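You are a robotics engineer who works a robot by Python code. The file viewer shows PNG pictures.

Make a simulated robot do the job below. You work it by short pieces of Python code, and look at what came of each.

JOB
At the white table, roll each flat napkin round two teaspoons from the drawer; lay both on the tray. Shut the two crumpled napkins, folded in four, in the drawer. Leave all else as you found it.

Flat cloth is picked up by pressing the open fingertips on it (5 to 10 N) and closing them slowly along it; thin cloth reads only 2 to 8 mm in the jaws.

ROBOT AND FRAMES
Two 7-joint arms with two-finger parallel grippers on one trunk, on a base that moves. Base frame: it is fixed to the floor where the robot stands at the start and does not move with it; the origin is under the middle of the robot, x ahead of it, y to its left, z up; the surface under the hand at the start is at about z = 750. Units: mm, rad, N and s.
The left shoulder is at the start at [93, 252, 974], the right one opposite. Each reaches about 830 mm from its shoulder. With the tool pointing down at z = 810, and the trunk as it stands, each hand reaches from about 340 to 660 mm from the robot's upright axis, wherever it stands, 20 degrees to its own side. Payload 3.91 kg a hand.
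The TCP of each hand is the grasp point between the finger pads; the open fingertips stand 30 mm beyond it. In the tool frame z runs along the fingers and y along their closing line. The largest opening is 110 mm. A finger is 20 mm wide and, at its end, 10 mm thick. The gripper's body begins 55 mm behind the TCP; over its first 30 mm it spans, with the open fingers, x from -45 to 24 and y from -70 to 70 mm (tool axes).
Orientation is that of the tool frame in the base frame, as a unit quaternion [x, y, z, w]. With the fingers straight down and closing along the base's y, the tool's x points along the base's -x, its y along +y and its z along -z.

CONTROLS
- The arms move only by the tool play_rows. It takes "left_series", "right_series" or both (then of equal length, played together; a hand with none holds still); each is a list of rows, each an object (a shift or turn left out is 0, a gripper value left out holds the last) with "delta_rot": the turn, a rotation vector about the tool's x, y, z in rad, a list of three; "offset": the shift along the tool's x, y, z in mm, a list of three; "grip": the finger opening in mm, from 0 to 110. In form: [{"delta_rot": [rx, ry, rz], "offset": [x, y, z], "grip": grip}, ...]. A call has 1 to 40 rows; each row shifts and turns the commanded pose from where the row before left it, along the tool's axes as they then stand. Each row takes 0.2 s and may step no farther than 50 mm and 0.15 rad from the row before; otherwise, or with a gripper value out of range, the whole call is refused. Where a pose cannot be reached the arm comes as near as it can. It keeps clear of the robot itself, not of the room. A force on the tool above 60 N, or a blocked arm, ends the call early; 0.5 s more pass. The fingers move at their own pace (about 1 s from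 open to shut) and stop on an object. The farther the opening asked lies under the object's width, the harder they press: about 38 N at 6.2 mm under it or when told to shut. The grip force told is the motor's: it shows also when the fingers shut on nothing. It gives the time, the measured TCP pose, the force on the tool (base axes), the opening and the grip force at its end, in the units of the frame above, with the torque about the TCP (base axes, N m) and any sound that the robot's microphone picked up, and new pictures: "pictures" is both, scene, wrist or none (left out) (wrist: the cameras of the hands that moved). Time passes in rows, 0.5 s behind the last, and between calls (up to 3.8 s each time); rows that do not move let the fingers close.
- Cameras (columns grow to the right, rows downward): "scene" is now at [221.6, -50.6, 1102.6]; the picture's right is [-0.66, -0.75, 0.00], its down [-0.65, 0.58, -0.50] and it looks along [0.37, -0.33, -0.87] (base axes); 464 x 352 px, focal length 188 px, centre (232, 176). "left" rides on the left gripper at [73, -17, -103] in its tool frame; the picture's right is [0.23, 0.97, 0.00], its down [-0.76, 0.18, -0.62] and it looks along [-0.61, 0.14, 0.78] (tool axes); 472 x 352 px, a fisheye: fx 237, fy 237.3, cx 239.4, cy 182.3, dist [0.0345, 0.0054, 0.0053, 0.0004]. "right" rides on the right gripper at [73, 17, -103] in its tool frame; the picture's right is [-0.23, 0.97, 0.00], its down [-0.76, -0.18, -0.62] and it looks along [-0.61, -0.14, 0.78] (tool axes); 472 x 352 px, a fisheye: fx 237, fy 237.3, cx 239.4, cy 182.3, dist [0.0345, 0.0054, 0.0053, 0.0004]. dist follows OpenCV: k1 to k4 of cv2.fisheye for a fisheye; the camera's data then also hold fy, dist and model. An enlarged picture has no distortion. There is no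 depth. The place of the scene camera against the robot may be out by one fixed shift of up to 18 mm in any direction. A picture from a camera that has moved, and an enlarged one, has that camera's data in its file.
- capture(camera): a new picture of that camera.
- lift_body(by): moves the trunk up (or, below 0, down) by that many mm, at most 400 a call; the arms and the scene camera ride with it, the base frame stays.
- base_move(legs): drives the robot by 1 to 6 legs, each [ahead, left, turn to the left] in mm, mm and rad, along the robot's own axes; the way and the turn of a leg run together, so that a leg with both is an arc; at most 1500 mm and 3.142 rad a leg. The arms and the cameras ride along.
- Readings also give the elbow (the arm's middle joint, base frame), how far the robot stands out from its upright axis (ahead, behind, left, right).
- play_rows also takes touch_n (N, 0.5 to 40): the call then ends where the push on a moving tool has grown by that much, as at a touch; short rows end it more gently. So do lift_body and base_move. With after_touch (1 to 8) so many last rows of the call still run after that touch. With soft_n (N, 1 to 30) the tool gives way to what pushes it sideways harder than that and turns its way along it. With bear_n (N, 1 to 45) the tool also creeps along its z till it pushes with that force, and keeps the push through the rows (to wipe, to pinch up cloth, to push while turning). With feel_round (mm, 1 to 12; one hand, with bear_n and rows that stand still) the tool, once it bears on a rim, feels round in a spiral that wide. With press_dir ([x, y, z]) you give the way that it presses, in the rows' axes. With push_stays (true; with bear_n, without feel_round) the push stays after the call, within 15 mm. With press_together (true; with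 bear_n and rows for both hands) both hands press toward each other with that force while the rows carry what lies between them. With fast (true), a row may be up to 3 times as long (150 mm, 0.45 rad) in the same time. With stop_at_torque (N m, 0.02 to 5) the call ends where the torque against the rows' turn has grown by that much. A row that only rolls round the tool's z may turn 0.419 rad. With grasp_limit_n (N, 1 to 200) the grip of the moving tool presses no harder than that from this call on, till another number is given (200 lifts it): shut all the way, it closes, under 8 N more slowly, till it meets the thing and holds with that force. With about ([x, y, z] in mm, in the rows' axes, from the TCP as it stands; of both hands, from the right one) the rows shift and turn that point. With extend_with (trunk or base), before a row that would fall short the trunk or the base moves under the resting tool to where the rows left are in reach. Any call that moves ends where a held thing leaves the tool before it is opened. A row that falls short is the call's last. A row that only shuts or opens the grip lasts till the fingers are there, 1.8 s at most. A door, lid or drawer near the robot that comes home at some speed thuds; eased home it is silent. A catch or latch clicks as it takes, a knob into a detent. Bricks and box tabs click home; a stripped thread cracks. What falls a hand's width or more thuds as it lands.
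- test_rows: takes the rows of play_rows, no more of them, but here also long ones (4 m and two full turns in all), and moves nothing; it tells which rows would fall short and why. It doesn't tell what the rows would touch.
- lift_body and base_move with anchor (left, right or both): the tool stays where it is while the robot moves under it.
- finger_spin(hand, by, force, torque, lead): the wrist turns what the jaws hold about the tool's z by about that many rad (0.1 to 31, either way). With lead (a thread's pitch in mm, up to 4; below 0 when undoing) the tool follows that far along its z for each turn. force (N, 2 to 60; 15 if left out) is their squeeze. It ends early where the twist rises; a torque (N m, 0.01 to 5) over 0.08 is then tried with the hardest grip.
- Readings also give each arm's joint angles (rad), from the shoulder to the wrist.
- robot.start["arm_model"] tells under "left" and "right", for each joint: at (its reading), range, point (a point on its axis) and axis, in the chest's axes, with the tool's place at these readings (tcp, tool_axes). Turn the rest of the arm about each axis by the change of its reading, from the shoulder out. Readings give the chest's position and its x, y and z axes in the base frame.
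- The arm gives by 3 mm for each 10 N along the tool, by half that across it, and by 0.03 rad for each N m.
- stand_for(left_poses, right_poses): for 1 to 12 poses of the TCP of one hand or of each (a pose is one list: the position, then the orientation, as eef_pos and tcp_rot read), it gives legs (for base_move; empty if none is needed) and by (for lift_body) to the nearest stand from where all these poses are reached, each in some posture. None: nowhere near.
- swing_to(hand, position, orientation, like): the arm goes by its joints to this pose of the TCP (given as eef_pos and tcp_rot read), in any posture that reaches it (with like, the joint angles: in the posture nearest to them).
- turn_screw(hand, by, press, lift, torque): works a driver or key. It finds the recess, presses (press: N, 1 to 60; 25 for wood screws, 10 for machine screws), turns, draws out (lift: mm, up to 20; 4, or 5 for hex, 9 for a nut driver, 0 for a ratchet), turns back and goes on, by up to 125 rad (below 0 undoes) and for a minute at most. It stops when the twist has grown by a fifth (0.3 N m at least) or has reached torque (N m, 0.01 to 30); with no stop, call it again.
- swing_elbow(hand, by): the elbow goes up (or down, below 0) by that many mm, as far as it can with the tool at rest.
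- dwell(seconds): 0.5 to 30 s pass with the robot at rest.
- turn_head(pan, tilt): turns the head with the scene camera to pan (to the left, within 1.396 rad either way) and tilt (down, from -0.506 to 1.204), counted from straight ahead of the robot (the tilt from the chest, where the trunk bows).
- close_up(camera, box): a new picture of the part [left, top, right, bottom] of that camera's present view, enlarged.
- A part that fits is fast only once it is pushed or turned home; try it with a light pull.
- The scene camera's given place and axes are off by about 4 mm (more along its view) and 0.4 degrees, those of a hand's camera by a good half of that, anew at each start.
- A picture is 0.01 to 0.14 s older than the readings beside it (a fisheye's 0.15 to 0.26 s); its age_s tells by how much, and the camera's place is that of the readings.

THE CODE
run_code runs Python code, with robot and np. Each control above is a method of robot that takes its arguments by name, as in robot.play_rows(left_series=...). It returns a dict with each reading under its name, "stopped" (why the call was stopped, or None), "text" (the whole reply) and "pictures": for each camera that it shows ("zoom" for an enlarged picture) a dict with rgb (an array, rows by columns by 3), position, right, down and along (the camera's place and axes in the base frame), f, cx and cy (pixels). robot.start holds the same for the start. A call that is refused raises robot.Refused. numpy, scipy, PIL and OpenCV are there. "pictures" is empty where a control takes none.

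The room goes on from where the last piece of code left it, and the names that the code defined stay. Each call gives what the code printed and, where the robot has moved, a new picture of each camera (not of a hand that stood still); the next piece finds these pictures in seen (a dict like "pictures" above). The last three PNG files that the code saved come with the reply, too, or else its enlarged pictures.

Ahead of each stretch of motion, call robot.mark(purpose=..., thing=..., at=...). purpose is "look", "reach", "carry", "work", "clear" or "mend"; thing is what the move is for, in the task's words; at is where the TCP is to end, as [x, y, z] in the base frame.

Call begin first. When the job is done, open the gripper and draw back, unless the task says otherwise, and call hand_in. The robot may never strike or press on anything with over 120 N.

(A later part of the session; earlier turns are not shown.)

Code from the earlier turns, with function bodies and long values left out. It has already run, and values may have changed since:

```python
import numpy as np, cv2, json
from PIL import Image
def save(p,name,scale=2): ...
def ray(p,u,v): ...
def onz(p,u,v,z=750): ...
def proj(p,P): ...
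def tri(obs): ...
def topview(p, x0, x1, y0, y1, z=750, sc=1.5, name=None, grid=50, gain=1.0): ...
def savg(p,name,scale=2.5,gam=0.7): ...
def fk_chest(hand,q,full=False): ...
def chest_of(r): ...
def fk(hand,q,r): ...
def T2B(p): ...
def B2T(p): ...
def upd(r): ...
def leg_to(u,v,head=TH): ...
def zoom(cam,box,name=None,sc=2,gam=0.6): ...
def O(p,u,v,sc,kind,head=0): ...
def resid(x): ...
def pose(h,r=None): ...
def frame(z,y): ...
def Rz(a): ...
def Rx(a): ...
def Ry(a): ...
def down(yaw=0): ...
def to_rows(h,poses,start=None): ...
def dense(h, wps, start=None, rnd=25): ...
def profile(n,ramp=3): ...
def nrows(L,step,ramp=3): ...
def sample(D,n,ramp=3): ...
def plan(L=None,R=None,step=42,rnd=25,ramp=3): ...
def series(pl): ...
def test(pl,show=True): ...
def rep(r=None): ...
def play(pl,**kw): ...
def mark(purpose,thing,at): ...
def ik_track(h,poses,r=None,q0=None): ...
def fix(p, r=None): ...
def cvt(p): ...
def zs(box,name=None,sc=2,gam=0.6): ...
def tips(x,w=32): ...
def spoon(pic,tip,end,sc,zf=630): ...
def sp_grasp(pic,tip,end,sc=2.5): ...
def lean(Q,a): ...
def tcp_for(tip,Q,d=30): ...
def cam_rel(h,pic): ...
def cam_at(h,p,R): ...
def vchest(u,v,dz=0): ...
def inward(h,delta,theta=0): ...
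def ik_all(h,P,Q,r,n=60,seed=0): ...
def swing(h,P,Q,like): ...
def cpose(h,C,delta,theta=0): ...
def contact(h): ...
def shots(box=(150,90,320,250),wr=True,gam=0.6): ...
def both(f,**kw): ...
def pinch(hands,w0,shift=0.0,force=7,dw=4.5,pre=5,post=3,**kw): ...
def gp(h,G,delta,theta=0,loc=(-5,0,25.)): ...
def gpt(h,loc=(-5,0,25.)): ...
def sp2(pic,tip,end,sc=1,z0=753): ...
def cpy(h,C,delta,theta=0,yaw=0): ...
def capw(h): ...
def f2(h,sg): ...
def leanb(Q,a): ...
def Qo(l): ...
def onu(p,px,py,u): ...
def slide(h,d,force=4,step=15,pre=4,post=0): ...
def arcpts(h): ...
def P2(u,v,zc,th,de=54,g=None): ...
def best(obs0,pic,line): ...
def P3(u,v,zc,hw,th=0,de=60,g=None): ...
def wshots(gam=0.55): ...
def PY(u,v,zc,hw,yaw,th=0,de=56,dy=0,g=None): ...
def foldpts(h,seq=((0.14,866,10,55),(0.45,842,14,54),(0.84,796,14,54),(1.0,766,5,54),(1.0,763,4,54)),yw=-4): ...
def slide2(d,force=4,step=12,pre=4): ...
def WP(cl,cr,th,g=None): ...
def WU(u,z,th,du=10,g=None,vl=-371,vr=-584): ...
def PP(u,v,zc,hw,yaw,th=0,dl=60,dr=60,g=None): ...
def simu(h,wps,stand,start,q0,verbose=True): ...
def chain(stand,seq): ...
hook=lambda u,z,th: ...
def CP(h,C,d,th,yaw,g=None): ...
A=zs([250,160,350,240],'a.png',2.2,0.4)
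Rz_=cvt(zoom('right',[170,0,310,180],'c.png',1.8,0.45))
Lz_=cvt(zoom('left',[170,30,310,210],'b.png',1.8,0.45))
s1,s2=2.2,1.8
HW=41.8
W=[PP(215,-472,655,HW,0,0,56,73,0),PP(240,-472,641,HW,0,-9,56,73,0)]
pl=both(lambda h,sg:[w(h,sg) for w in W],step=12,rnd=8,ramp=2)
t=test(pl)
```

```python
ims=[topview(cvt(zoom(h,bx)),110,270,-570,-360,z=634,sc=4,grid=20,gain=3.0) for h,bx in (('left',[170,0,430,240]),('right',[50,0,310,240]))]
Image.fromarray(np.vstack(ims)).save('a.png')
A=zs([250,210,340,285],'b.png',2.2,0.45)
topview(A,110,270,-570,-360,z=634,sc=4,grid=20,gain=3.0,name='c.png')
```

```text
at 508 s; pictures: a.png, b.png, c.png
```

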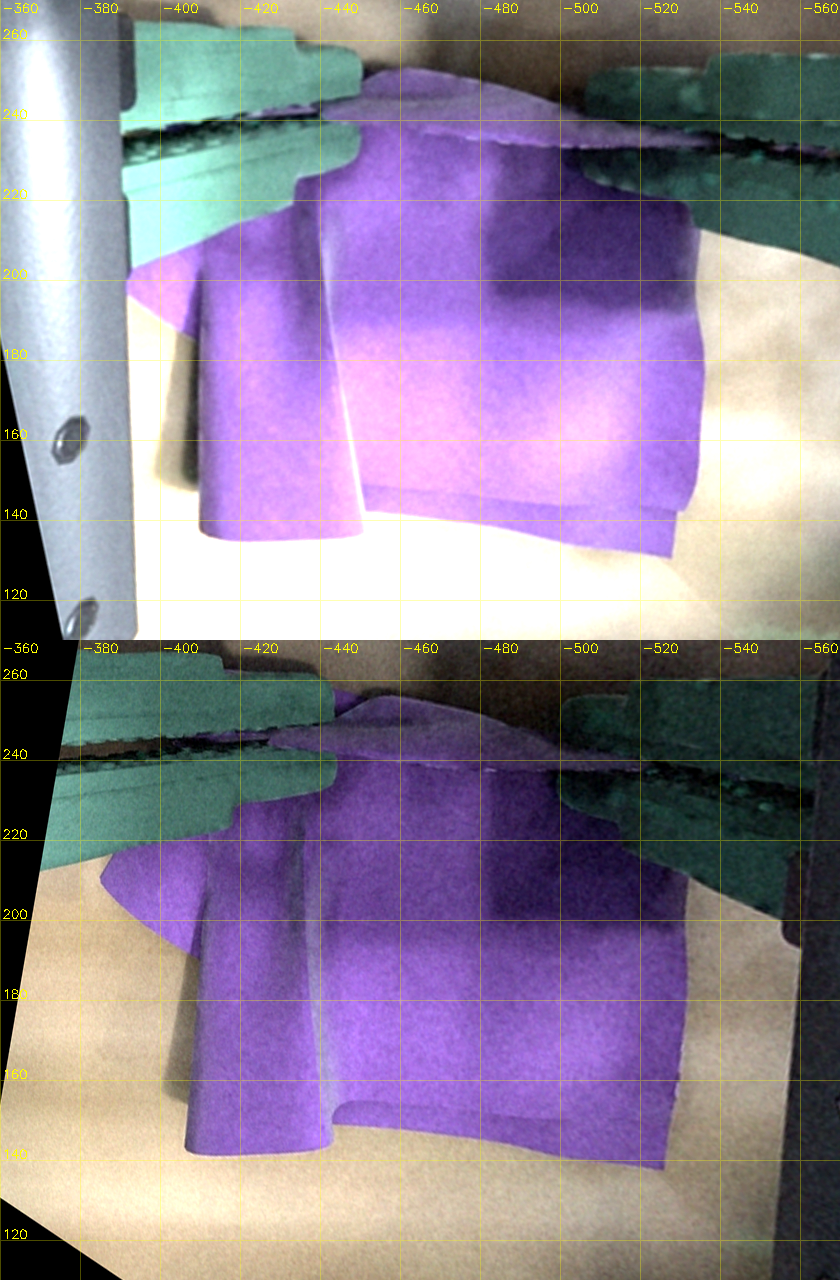

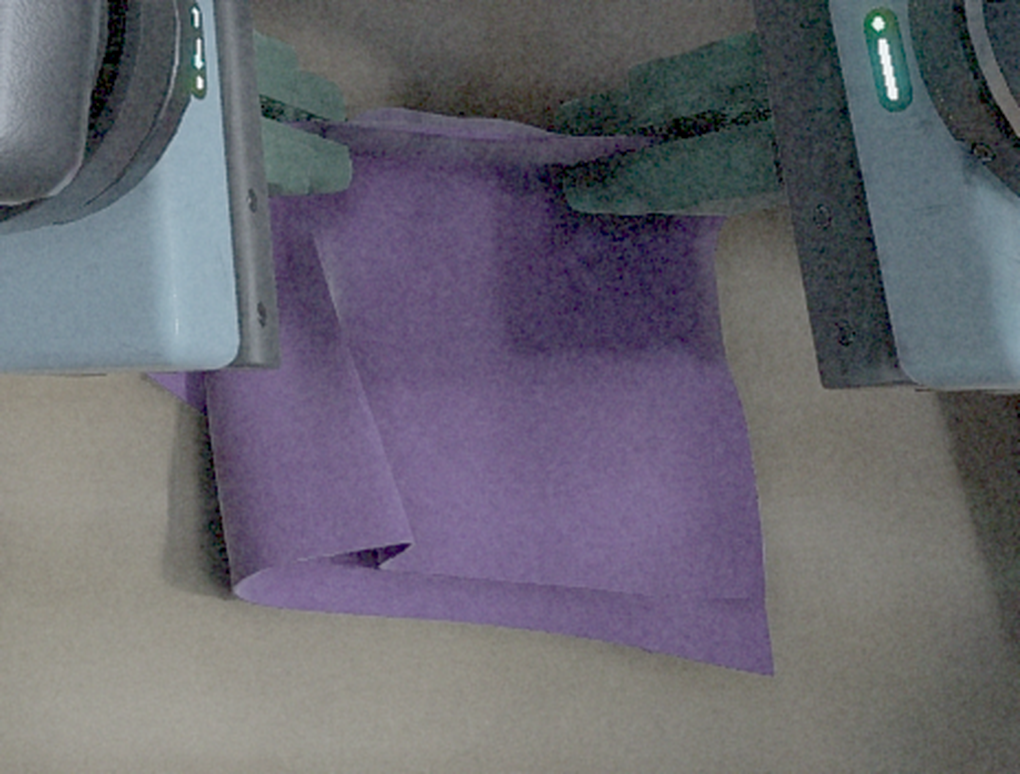

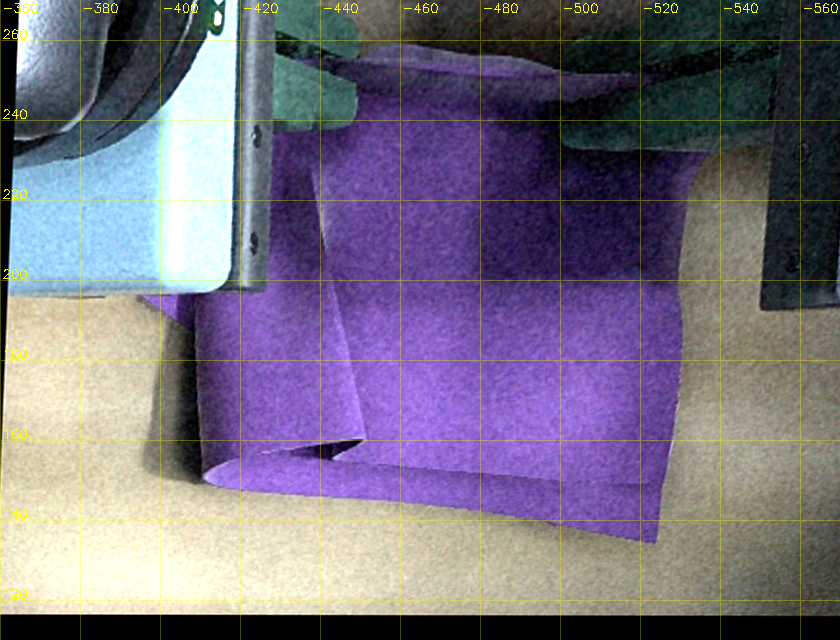

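```python
mark('clear','purple napkin',(222,-516,731))
W=[PP(240,-472,646,HW,0,-8,56,73,0)]
pl=both(lambda h,sg:[w(h,sg) for w in W],step=8,rnd=0,ramp=1)
se=series(pl)
for k in se: se[k].append({'grip':26.0})
r=upd(robot.play_rows(**se)); rep()
W=[PP(240,-472,675,HW,0,-7,56,73,26),PP(226,-468,712,HW+6,0,0,56,73,26)]
pl=both(lambda h,sg:[w(h,sg) for w in W],step=16,rnd=10,ramp=2)
r=play(pl); rep()
def pk(u0=110,u1=300,v0=-570,v1=-350):
    ims=[topview(cvt(zoom(h,bx)),u0,u1,v0,v1,z=634,sc=3.5,grid=20,gain=2.6) for h,bx in (('left',[130,0,400,240]),('right',[80,0,350,240]))]
    Image.fromarray(np.hstack(ims)).save('a.png')
pk()
A=zs([235,190,355,290],'b.png',2.2,0.45)
zoom('right',[130,0,330,200],'c.png',1.8,0.45)
```

```text
t 513.4 stopped None
left [ 236.3 -420.8  675.2] z [ 0.12 -0.56 -0.82] y [-0.99 -0.   -0.14] F [-0.5  1.   0. ] open 26.4 gf 0.0 q [ 1.72  0.32 -1.57  2.02 -2.27  1.06  0.12] elb [223.  -6. 826.]
right [ 236.1 -513.4  677.1] z [ 0.13  0.29 -0.95] y [0.99 0.   0.14] F [-0.1 -0.2 -0.2] open 25.8 gf 0.1 q [ 2.22  0.98 -2.05  2.35 -2.03  0.94 -0.11] elb [ 143. -848.  967.]
>> left joints allow a turn about the tool's z of: [4.538, -3.84]
>> right joints allow a turn about the tool's z of: [3.316, -3.142]
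t 515.3 stopped None
left [ 227.  -412.   742.7] z [-0.01 -0.56 -0.83] y [-1.    0.    0.01] F [-0.2  0.9  0. ] open 26.4 gf 0.1 q [ 1.82  0.34 -1.44  2.08 -1.97  1.15  0.12] elb [234.   0. 858.]
right [ 225.6 -514.9  743.3] z [-0.    0.29 -0.96] y [ 1.  0. -0.] F [0.1 0.  0. ] open 25.8 gf 0.1 q [ 2.38  1.01 -1.96  2.37 -1.62  1.04 -0.24] elb [ 134. -856. 1001.]
>> left joints allow a turn about the tool's z of: [4.712, -3.491]
>> right joints allow a turn about the tool's z of: [3.142, -2.618]
at 515 s; pictures: scene, right, left, a.png, b.png, c.png
```

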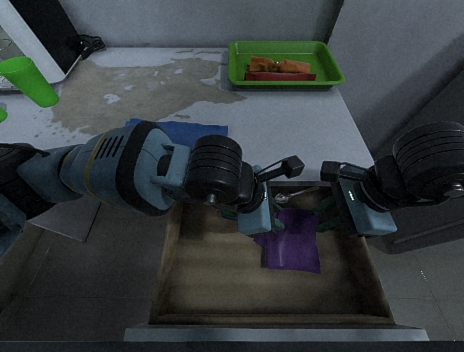

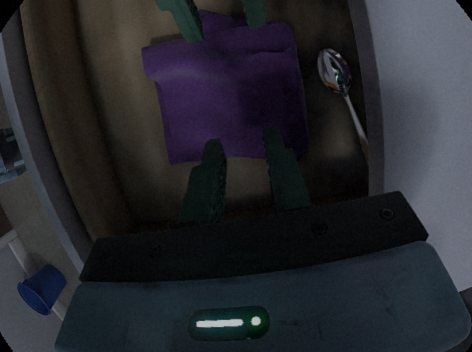

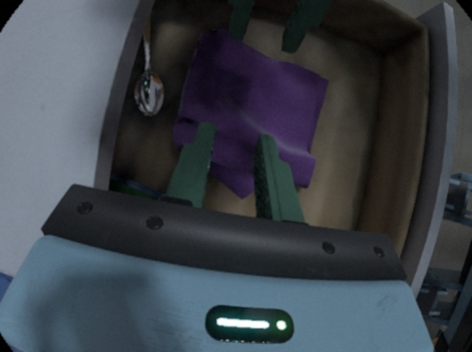

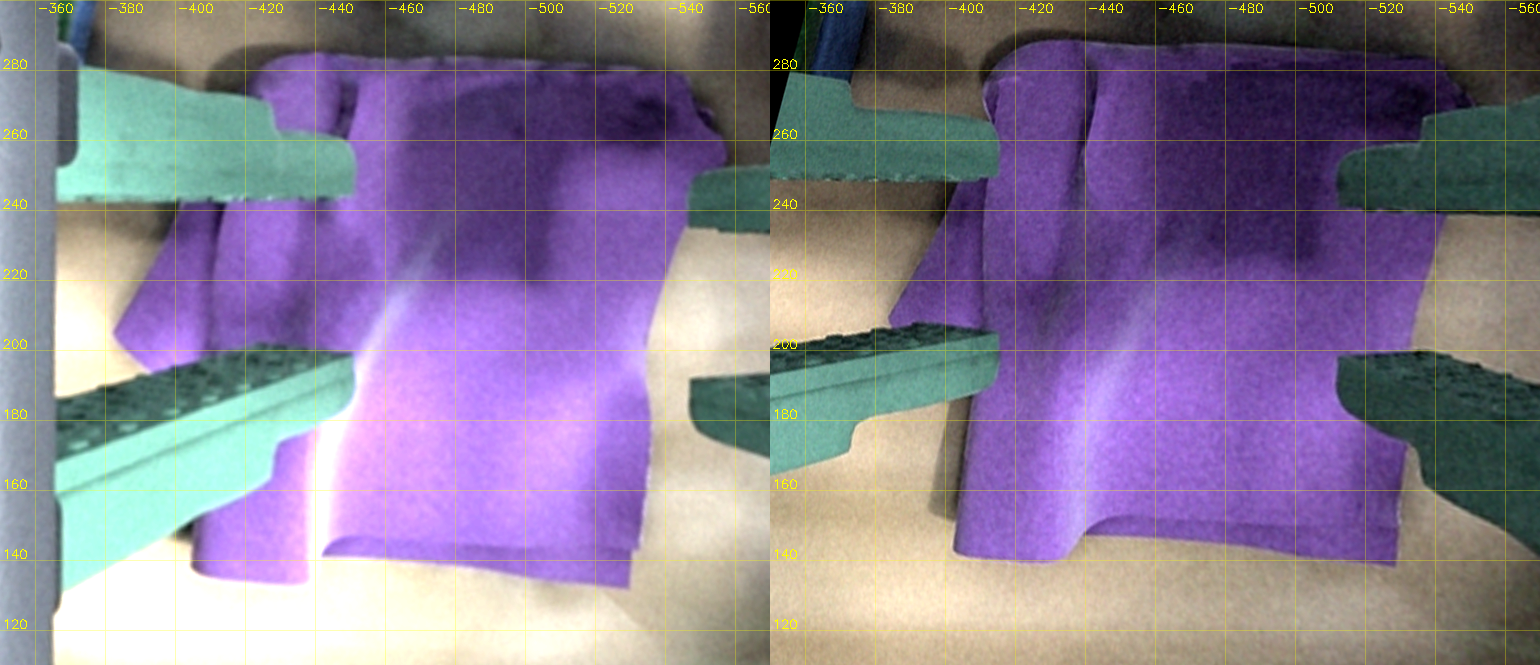

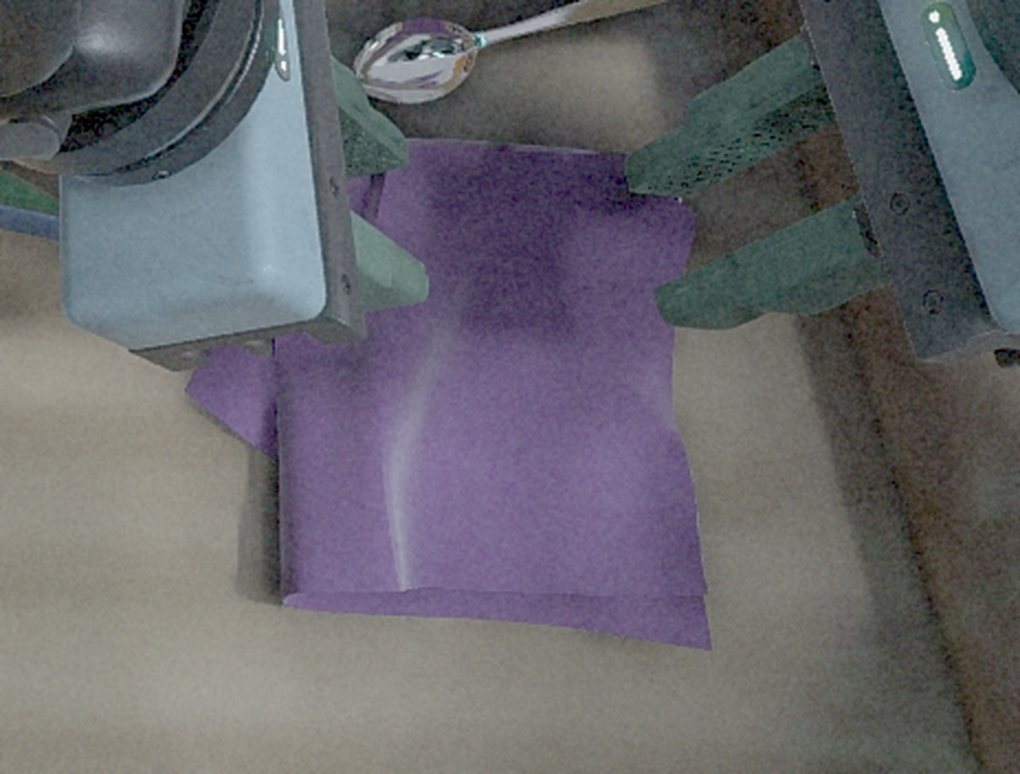

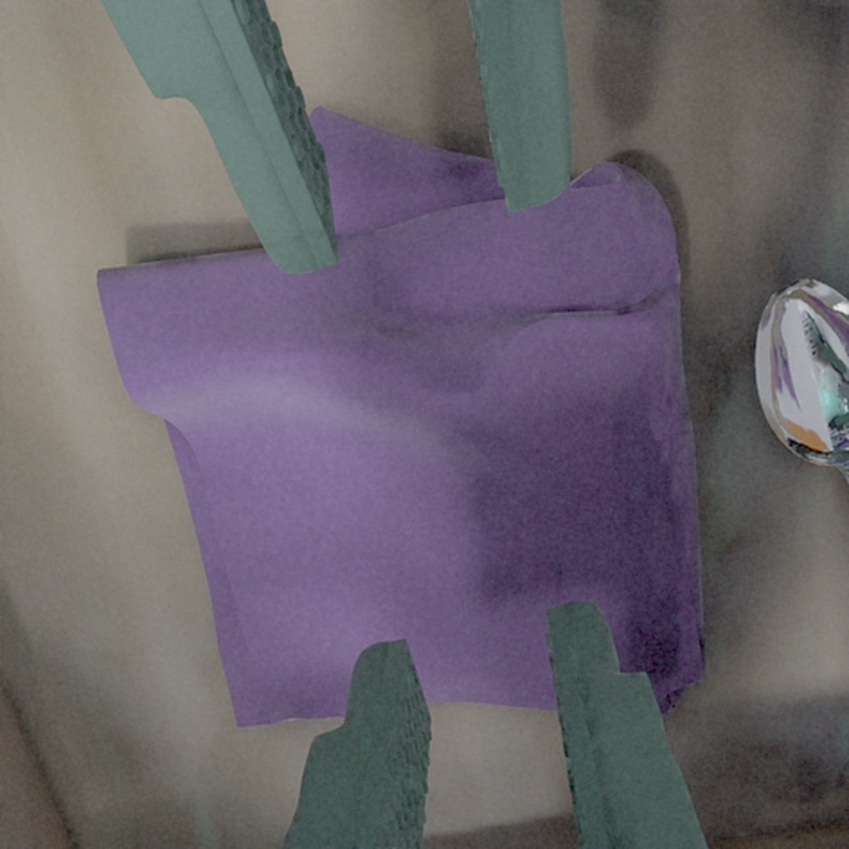

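```python
Lw=[CP('left',(214,-393,695),57,0,0,0),CP('left',(209,-389,662),58,0,0,0)]
Rw=[CP('right',(236,-500,716),66,0,-45,76),CP('right',(262,-486,706),60,0,-92,76),CP('right',(272,-484,668),60,0,-92,76)]
pl=plan(L=Lw,R=Rw,step=34,rnd=20,ramp=2)
t=test(pl); print(len(pl['left']))
if 'every row' in t['text'] and 'short' not in t['text']:
    mark('mend','purple napkin: straighten the lower leaf',(209,-381,693))
    r=play(pl); rep()
    pk(130,310,-570,-350)
    zoom('left',[150,0,380,220],'b.png',1.6,0.45);zoom('right',[130,0,400,220],'c.png',1.6,0.45)
```

```text
right hand would fall short: row 9, 10, 12, 14 (row 9: joint 4 at its end (1 is at the shoulder); short by 2.0 mm and 0.052 rad; another posture of the arm reaches the last pose; with extend_with the robot looks for a place from which the rows are in reach)
19
at 515 s; pictures: scene
```

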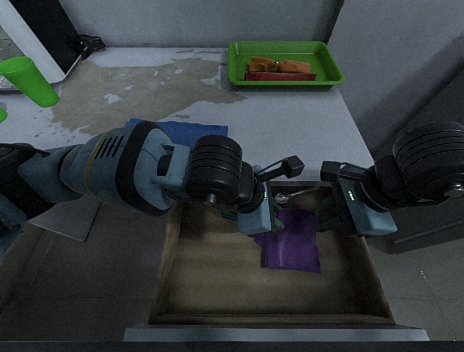

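```python
Rw=[CP('right',(256,-496,714),79,0,-45,76),CP('right',(270,-485,700),72,0,-90,76),CP('right',(272,-484,668),66,0,-92,76)]
pl=plan(L=Lw,R=Rw,step=34,rnd=20,ramp=2)
t=test(pl); print(len(pl['left']))
if 'every row' in t['text'] and 'short' not in t['text']:
    mark('mend','purple napkin: straighten the lower leaf',(209,-381,693))
    r=play(pl); rep()
    pk(130,310,-570,-350)
    zoom('left',[150,0,380,220],'b.png',1.6,0.45);zoom('right',[130,0,400,220],'c.png',1.6,0.45)
```

```text
every row is in reach
19
t 519.5 stopped None
left [ 208.8 -381.5  692.3] z [-0.   -0.53 -0.85] y [-1.  0.  0.] F [-0.1  1.   0.2] open 0.0 gf 2.6 q [ 1.74  0.43 -1.52  2.14 -2.08  1.11  0.12] elb [216.  27. 835.]
right [ 269.2 -484.6  699.8] z [ 0.41 -0.01 -0.91] y [-0.03 -1.   -0.  ] F [-0.4 -0.1 -0.4] open 76.0 gf 0.0 q [ 2.22  0.68 -1.98  2.37 -2.3   1.39  1.87] elb [ 211. -776.  967.]
>> left joints allow a turn about the tool's z of: [4.538, -3.665]
>> right joints allow a turn about the tool's z of: [1.92, -5.236]
at 519 s; pictures: scene, right, left, a.png, b.png, c.png
```

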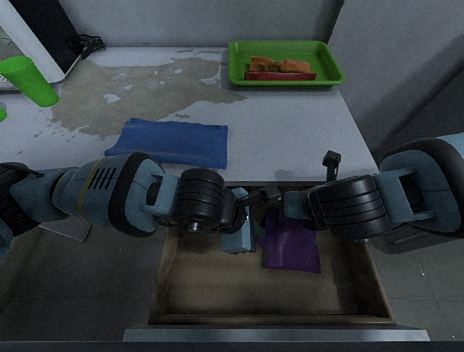

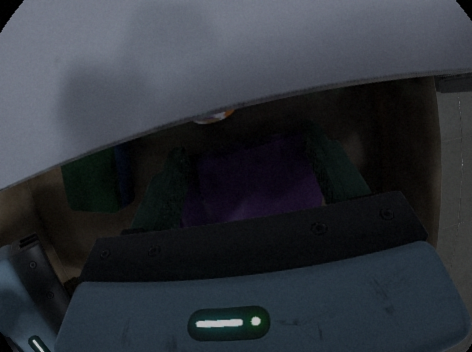

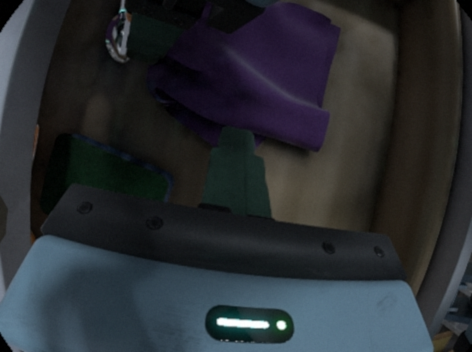

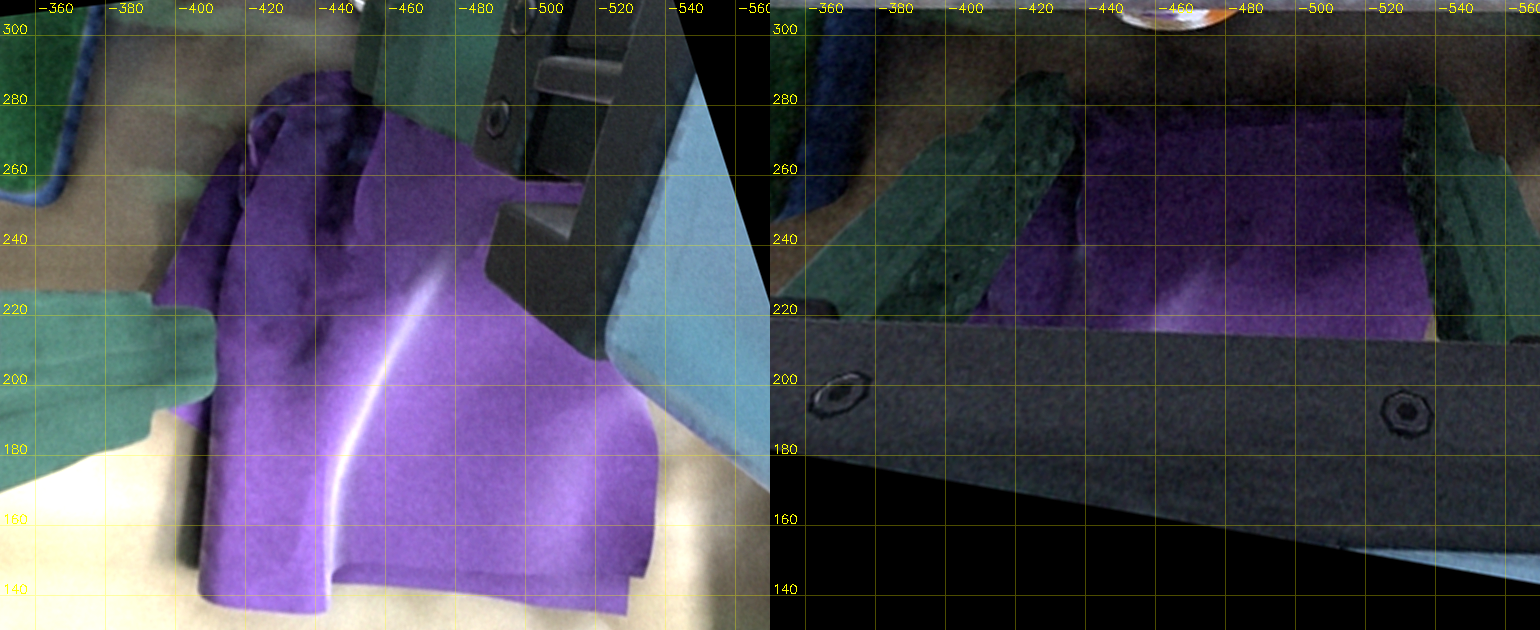

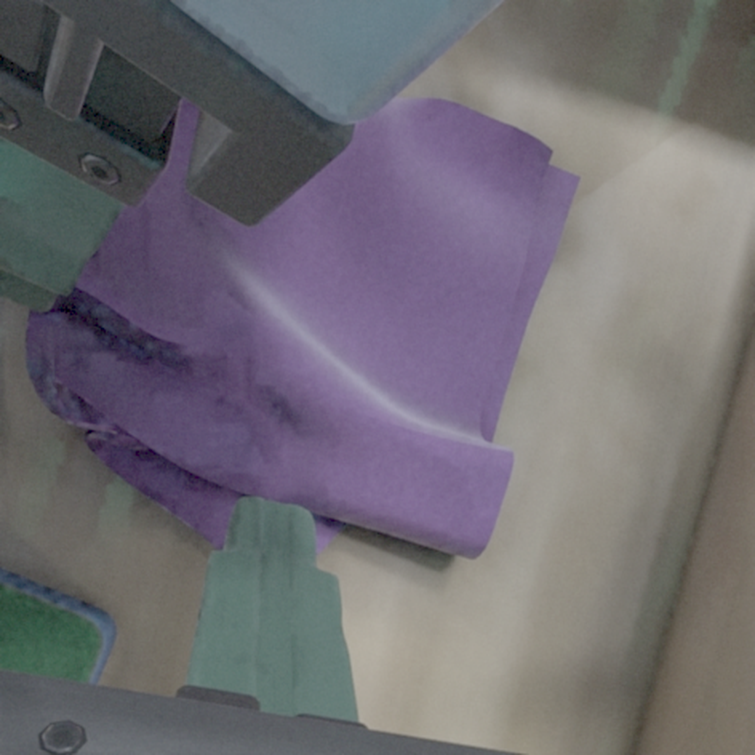

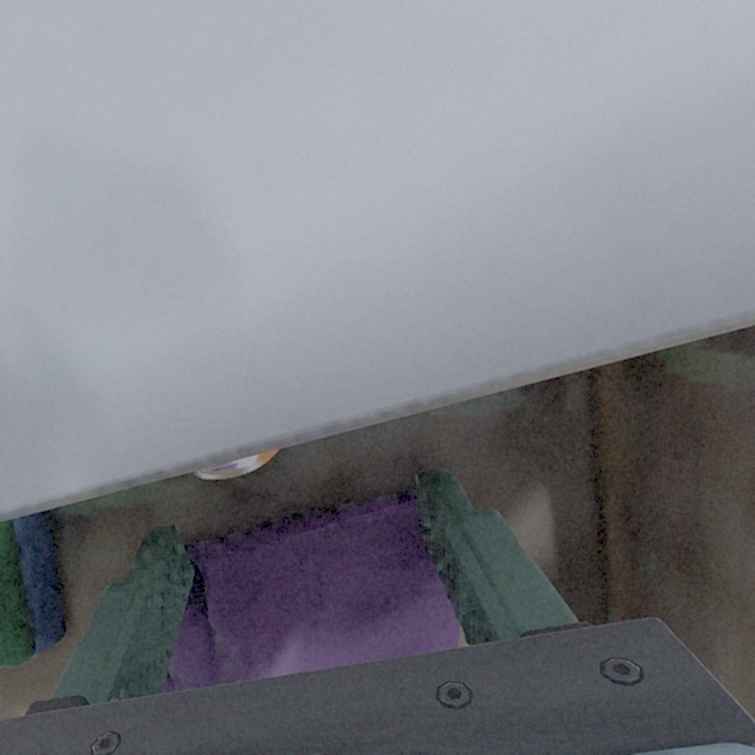

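```python
pl=plan(L=[CP('left',(209,-390,636),58,0,0,0)],R=[CP('right',(271,-484,638),66,0,-91,76)],step=10,rnd=0,ramp=2)
t=test(pl)
if 'every row' in t['text'] and 'short' not in t['text']:
    mark('mend','purple napkin: straighten the lower leaf',(165,-388,662))
    r=play(pl); rep(); print(contact('left'),contact('right'))
    r=slide2({'left':(-44,-7,0),'right':(0,0,0)},force=4,step=9,pre=5); rep(); print(contact('left'),contact('right'))
    pk(110,310,-570,-350)
    zoom('left',[130,0,360,220],'b.png',1.6,0.45);zs([235,190,355,290],'c.png',2.2,0.45)
```

```text
every row is in reach
t 520.9 stopped None
left [ 208.8 -382.   666.7] z [-0.   -0.53 -0.85] y [-1.  0.  0.] F [-0.2  1.3 -0.3] open 0.0 gf 2.9 q [ 1.69  0.43 -1.55  2.1  -2.13  1.08  0.09] elb [210.  27. 822.]
right [ 267.6 -483.7  669.6] z [ 0.41 -0.01 -0.91] y [-0.02 -1.    0.01] F [-0.4 -0.1  0.4] open 76.0 gf 0.0 q [ 2.15  0.66 -2.02  2.34 -2.38  1.38  1.87] elb [ 212. -771.  946.]
>> left joints allow a turn about the tool's z of: [4.538, -3.84]
>> right joints allow a turn about the tool's z of: [1.92, -5.236]
[ 208.78891509 -389.48954733  635.96741597] [ 270.78853963 -484.01648576  638.13693588]
t 523.9 stopped None
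left [ 165.7 -390.4  663.4] z [ 0.01 -0.53 -0.85] y [-1.   -0.   -0.01] F [1.7 0.5 4.4] open 0.0 gf 2.5 q [ 1.63  0.39 -1.58  2.2  -2.27  1.15  0.22] elb [201.  16. 803.]
right [ 267.6 -483.3  663.7] z [ 0.41 -0.01 -0.91] y [-0.02 -1.    0.01] F [-0.5 -0.3  3.1] open 76.0 gf 0.0 q [ 2.13  0.66 -2.02  2.32 -2.39  1.37  1.86] elb [ 212. -771.  942.]
>> left joints allow a turn about the tool's z of: [4.538, -3.665]
>> right joints allow a turn about the tool's z of: [1.92, -5.236]
[ 165.91607825 -397.8884722   632.67366003] [ 270.57785473 -483.57049362  632.22266843]
at 524 s; pictures: scene, right, left, a.png, b.png, c.png
```

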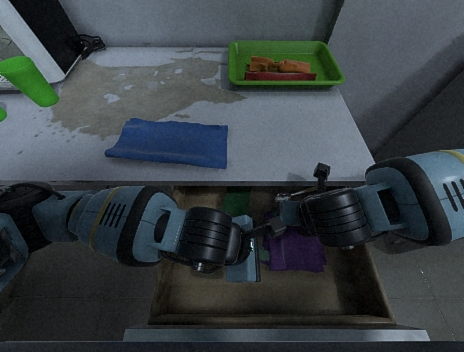

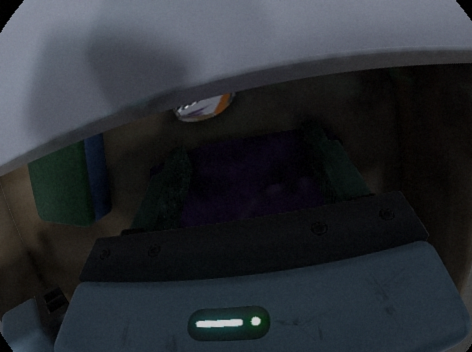

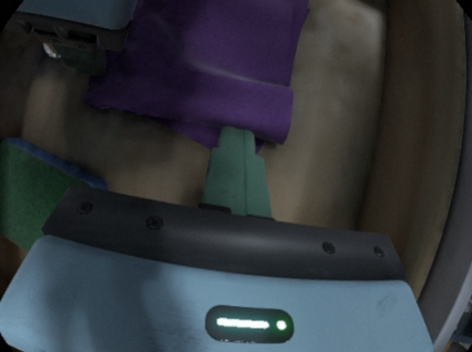

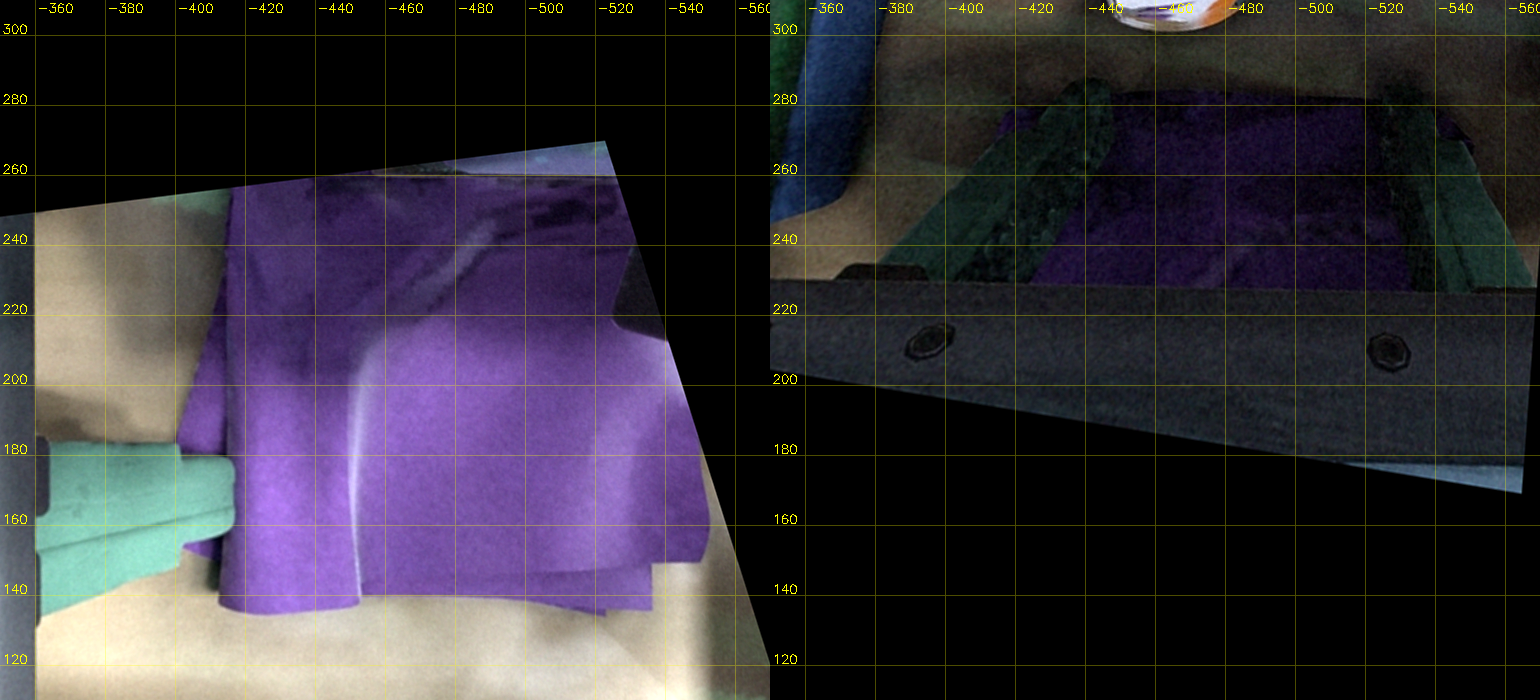

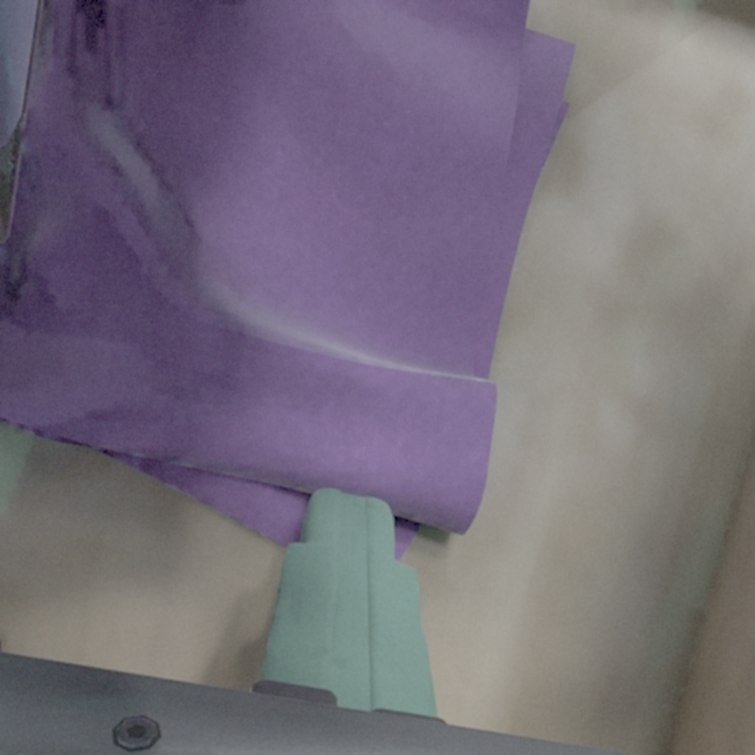

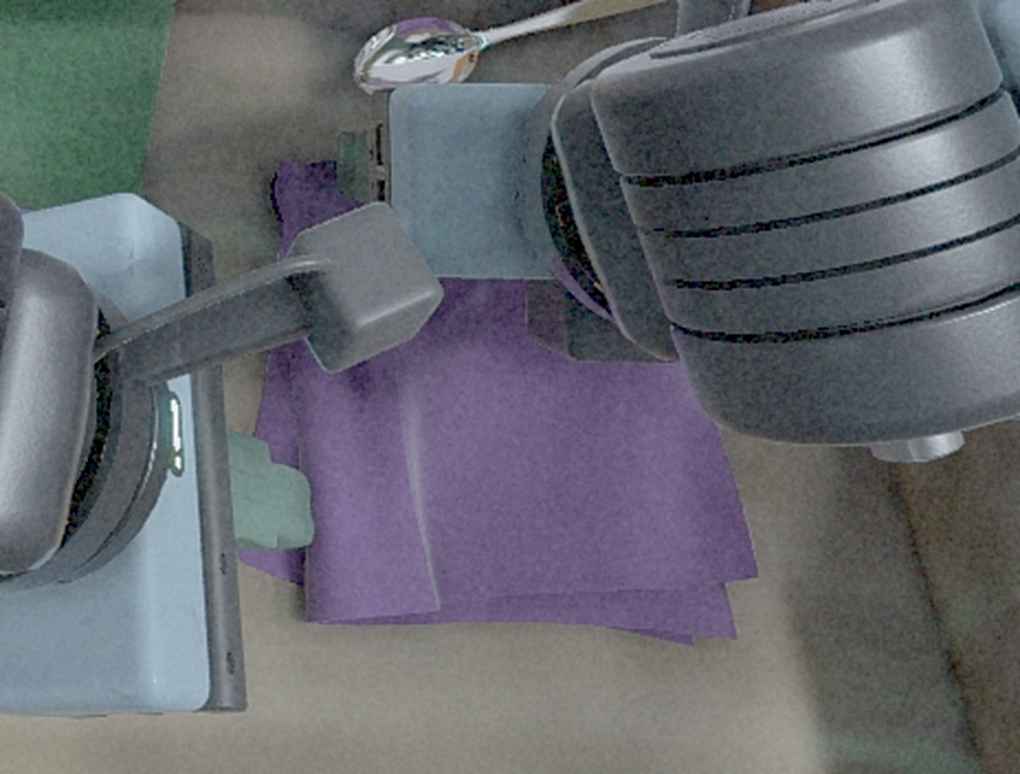

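```python
Lw=[CP('left',(167,-392,690),60,6,0,0),CP('left',(215,-340,790),66,12,-10,70),CP('left',(330,-250,825),72,4,-45,70),CP('left',(455,-190,815),73,0,-88,70),CP('left',(466,-185.5,788),73,0,-92,70)]
Rw=[CP('right',(270,-484,680),70,0,-91,76),CP('right',(268,-470,790),78,0,-91,70),CP('right',(300,-350,812),68,0,-92,70),CP('right',(362,-215,806),58,0,-92,70),CP('right',(376,-182,788),56,0,-92,70)]
pL=plan(L=Lw,step=36,rnd=22,ramp=3)['left']; pR=plan(R=Rw,step=25,rnd=22,ramp=3)['right']
n=max(len(pL),len(pR)); print(len(pL),len(pR))
pl={'left':pL+[pL[-1]]*(n-len(pL)),'right':pR+[pR[-1]]*(n-len(pR))}
def hpts(h,P,Q):
    xs=[[x,y,z] for x in (-45,-10,24) for y in (-70,-35,0,35,70) for z in (-55,-80,-105)]+[[0,y,z] for y in (-45,45) for z in (30,0,-30)]+[[x,y,z] for x in (-38,38) for y in (-38,38) for z in (-130,-190,-230)]
    xs+=[[73+x,(-17 if h=='left' else 17)+y,-108+z] for x in (-20,20) for y in (-20,20) for z in (-20,20)]
    return np.array(P)+np.array(xs,float)@Q.T
from scipy.spatial.distance import cdist
print([int(cdist(hpts('left',a[0],a[1]),hpts('right',b[0],b[1])).min()) for a,b in zip(pl['left'],pl['right'])])
t=test(pl)
```

```text
22 22
[30, 30, 33, 38, 33, 32, 26, 19, 20, 22, 19, 21, 22, 21, 11, 11, 19, 20, 12, 7, 8, 14]
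every row is in reach
at 524 s; pictures: scene
```

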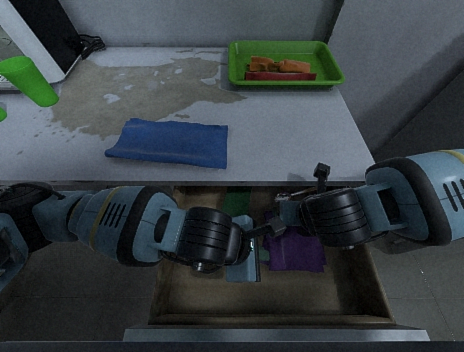

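```python
pL=plan(L=Lw,step=42,rnd=22,ramp=2)['left']; pR=plan(R=Rw,step=23,rnd=22,ramp=4)['right']
n=max(len(pL),len(pR)); print(len(pL),len(pR))
pl={'left':pL+[pL[-1]]*(n-len(pL)),'right':pR+[pR[-1]]*(n-len(pR))}
dd=[int(cdist(hpts('left',a[0],a[1]),hpts('right',b[0],b[1])).min()) for a,b in zip(pl['left'],pl['right'])]; print(dd)
t=test(pl)
if 'every row' in t['text'] and 'short' not in t['text'] and min(dd)>=12:
    mark('reach','blue napkin: centre line of the half-folded strip',(466,-185,819))
    r=play(pl); rep()
    ims=[topview(capw(h),320,520,-340,-20,z=756,sc=3,grid=20,gain=2.2) for h in ('left','right')]
    Image.fromarray(np.vstack(ims)).save('a.png')
    A=zs([200,180,370,310],'b.png',2.2,0.5)
    print(contact('left'),contact('right'))
```

```text
18 24
[32, 27, 31, 41, 49, 60, 62, 59, 60, 61, 62, 64, 70, 76, 76, 75, 71, 61, 42, 29, 30, 23, 16, 14]
every row is in reach
t 529.6 stopped None
left [ 464.2 -186.2  818.1] z [-0.29  0.01 -0.96] y [0.03 1.   0.  ] F [ 1.3  1.1 -1.4] open 69.6 gf 0.0 q [ 2.27  0.29 -1.61  0.97 -1.33  1.82 -2.47] elb [262. -18. 996.]
right [ 368.4 -182.2  817.8] z [ 0.56 -0.02 -0.83] y [-0.04 -1.   -0.  ] F [-0.6 -0.2 -0.4] open 70.2 gf 0.1 q [ 2.28 -0.22 -1.64  1.43 -2.09  1.56  1.7 ] elb [ 253. -486.  997.]
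>> left joints allow a turn about the tool's z of: [0.524, -5.585]
>> right joints allow a turn about the tool's z of: [1.571, 0.0]
[ 464.9658773  -186.19092975  786.48715738] [ 376.87865121 -182.39081071  787.33700631]
at 530 s; pictures: scene, right, left, a.png, b.png
```

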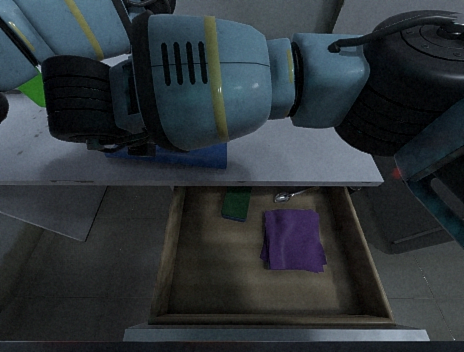

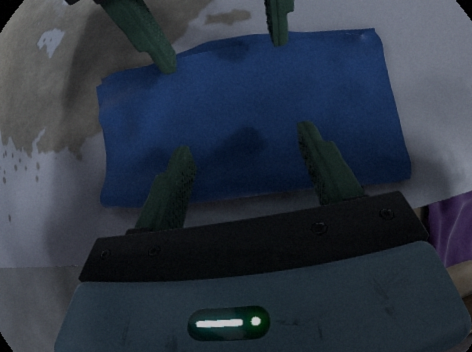

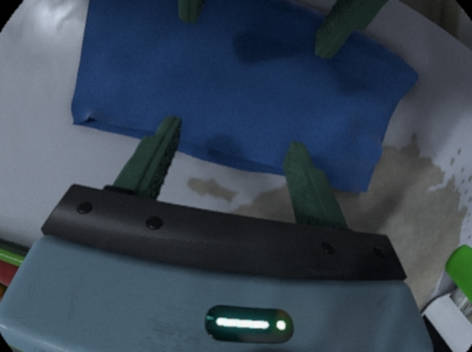

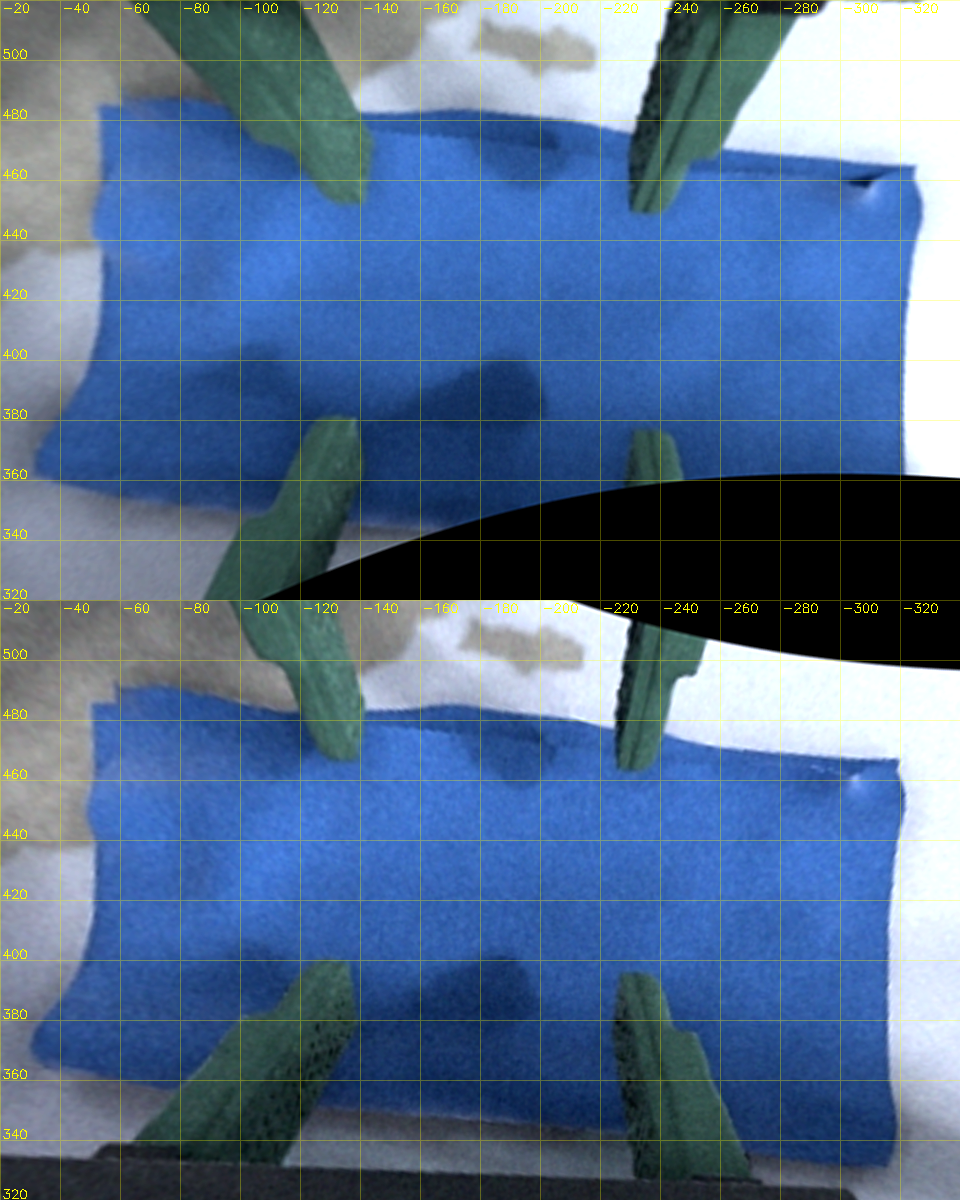

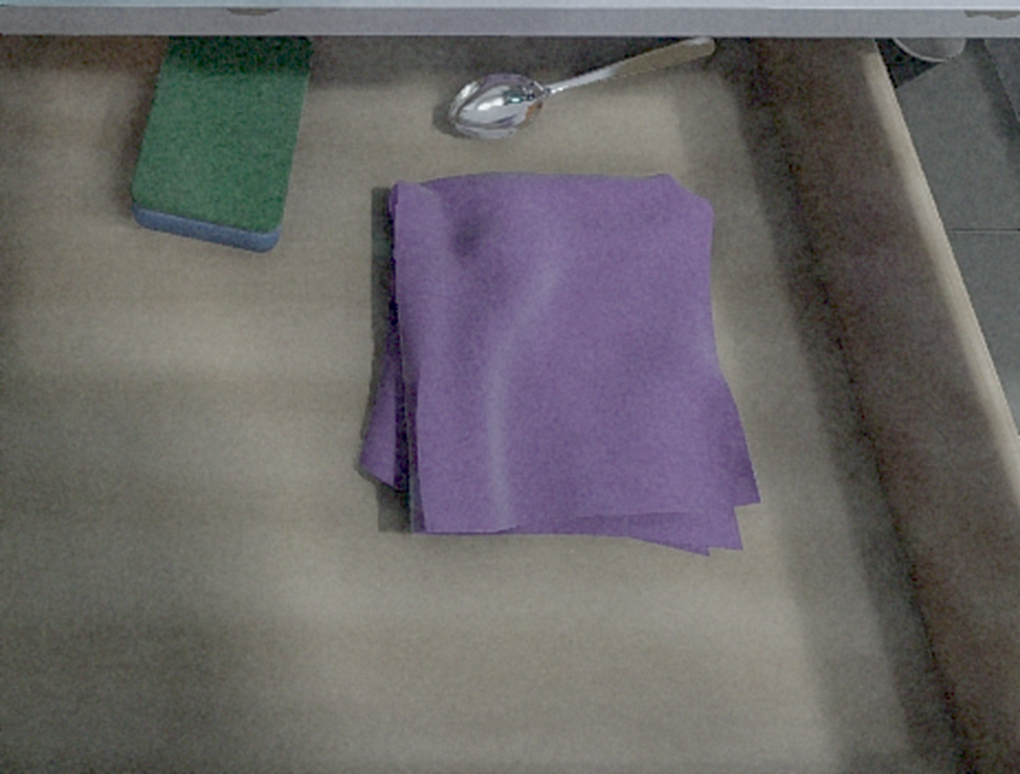

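```python
pl=plan(L=[CP('left',(456,-188,759),73,0,-92,70)],R=[CP('right',(369.5,-183,757.5),56,0,-92,70)],step=11,rnd=0,ramp=2)
t=test(pl)
if 'every row' in t['text'] and 'short' not in t['text']:
    mark('reach','blue napkin: centre line of the half-folded strip',(455,-188,790))
    r=play(pl); rep()
    mark('work','blue napkin: pinch both layers',(455,-188,786))
    r=pinch(('right','left'),70,shift=0.0,force=7,dw=6,pre=4,post=2); rep()
    print(contact('left'),contact('right'))
    ims=[topview(capw(h),320,520,-340,-20,z=756,sc=3,grid=20,gain=2.2) for h in ('left','right')]
    Image.fromarray(np.vstack(ims)).save('a.png')
    zoom('left',[90,0,390,230],'b.png',1.6,0.55);zoom('right',[90,0,390,230],'c.png',1.6,0.55)
```

```text
every row is in reach
t 530.7 stopped None
left [ 455.3 -188.1  790. ] z [-0.29  0.02 -0.96] y [0.04 1.   0.  ] F [ 1.5  1.  -1.1] open 69.6 gf 0.0 q [ 2.23  0.31 -1.62  1.04 -1.35  1.77 -2.44] elb [260. -10. 981.]
right [ 360.9 -183.3  787.7] z [ 0.56 -0.01 -0.83] y [-0.03 -1.   -0.  ] F [-0.4 -0.2 -0.3] open 70.2 gf 0.0 q [ 2.23 -0.22 -1.69  1.46 -2.13  1.54  1.74] elb [ 254. -487.  981.]
>> left joints allow a turn about the tool's z of: [0.524, -5.585]
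>> right joints allow a turn about the tool's z of: [1.745, -0.175]
t 542.2 stopped None
left [ 455.1 -188.3  785.8] z [-0.29  0.01 -0.96] y [0.04 1.   0.  ] F [1.6 0.4 5.4] open 2.8 gf 15.7 q [ 2.22  0.31 -1.62  1.04 -1.36  1.76 -2.44] elb [261. -10. 978.]
right [ 362.5 -182.6  784.5] z [ 0.56 -0.02 -0.83] y [-0.04 -1.   -0.  ] F [-0.7  1.   8.2] open 2.8 gf 16.1 q [ 2.22 -0.22 -1.69  1.44 -2.14  1.54  1.74] elb [ 253. -485.  978.]
>> left joints allow a turn about the tool's z of: [0.524, -5.585]
>> right joints allow a turn about the tool's z of: [1.745, -0.175]
[ 456.01142659 -188.29632282  754.19024005] [ 371.09245554 -182.8552742   754.07877402]
at 542 s; pictures: scene, right, left, a.png, b.png, c.png
```

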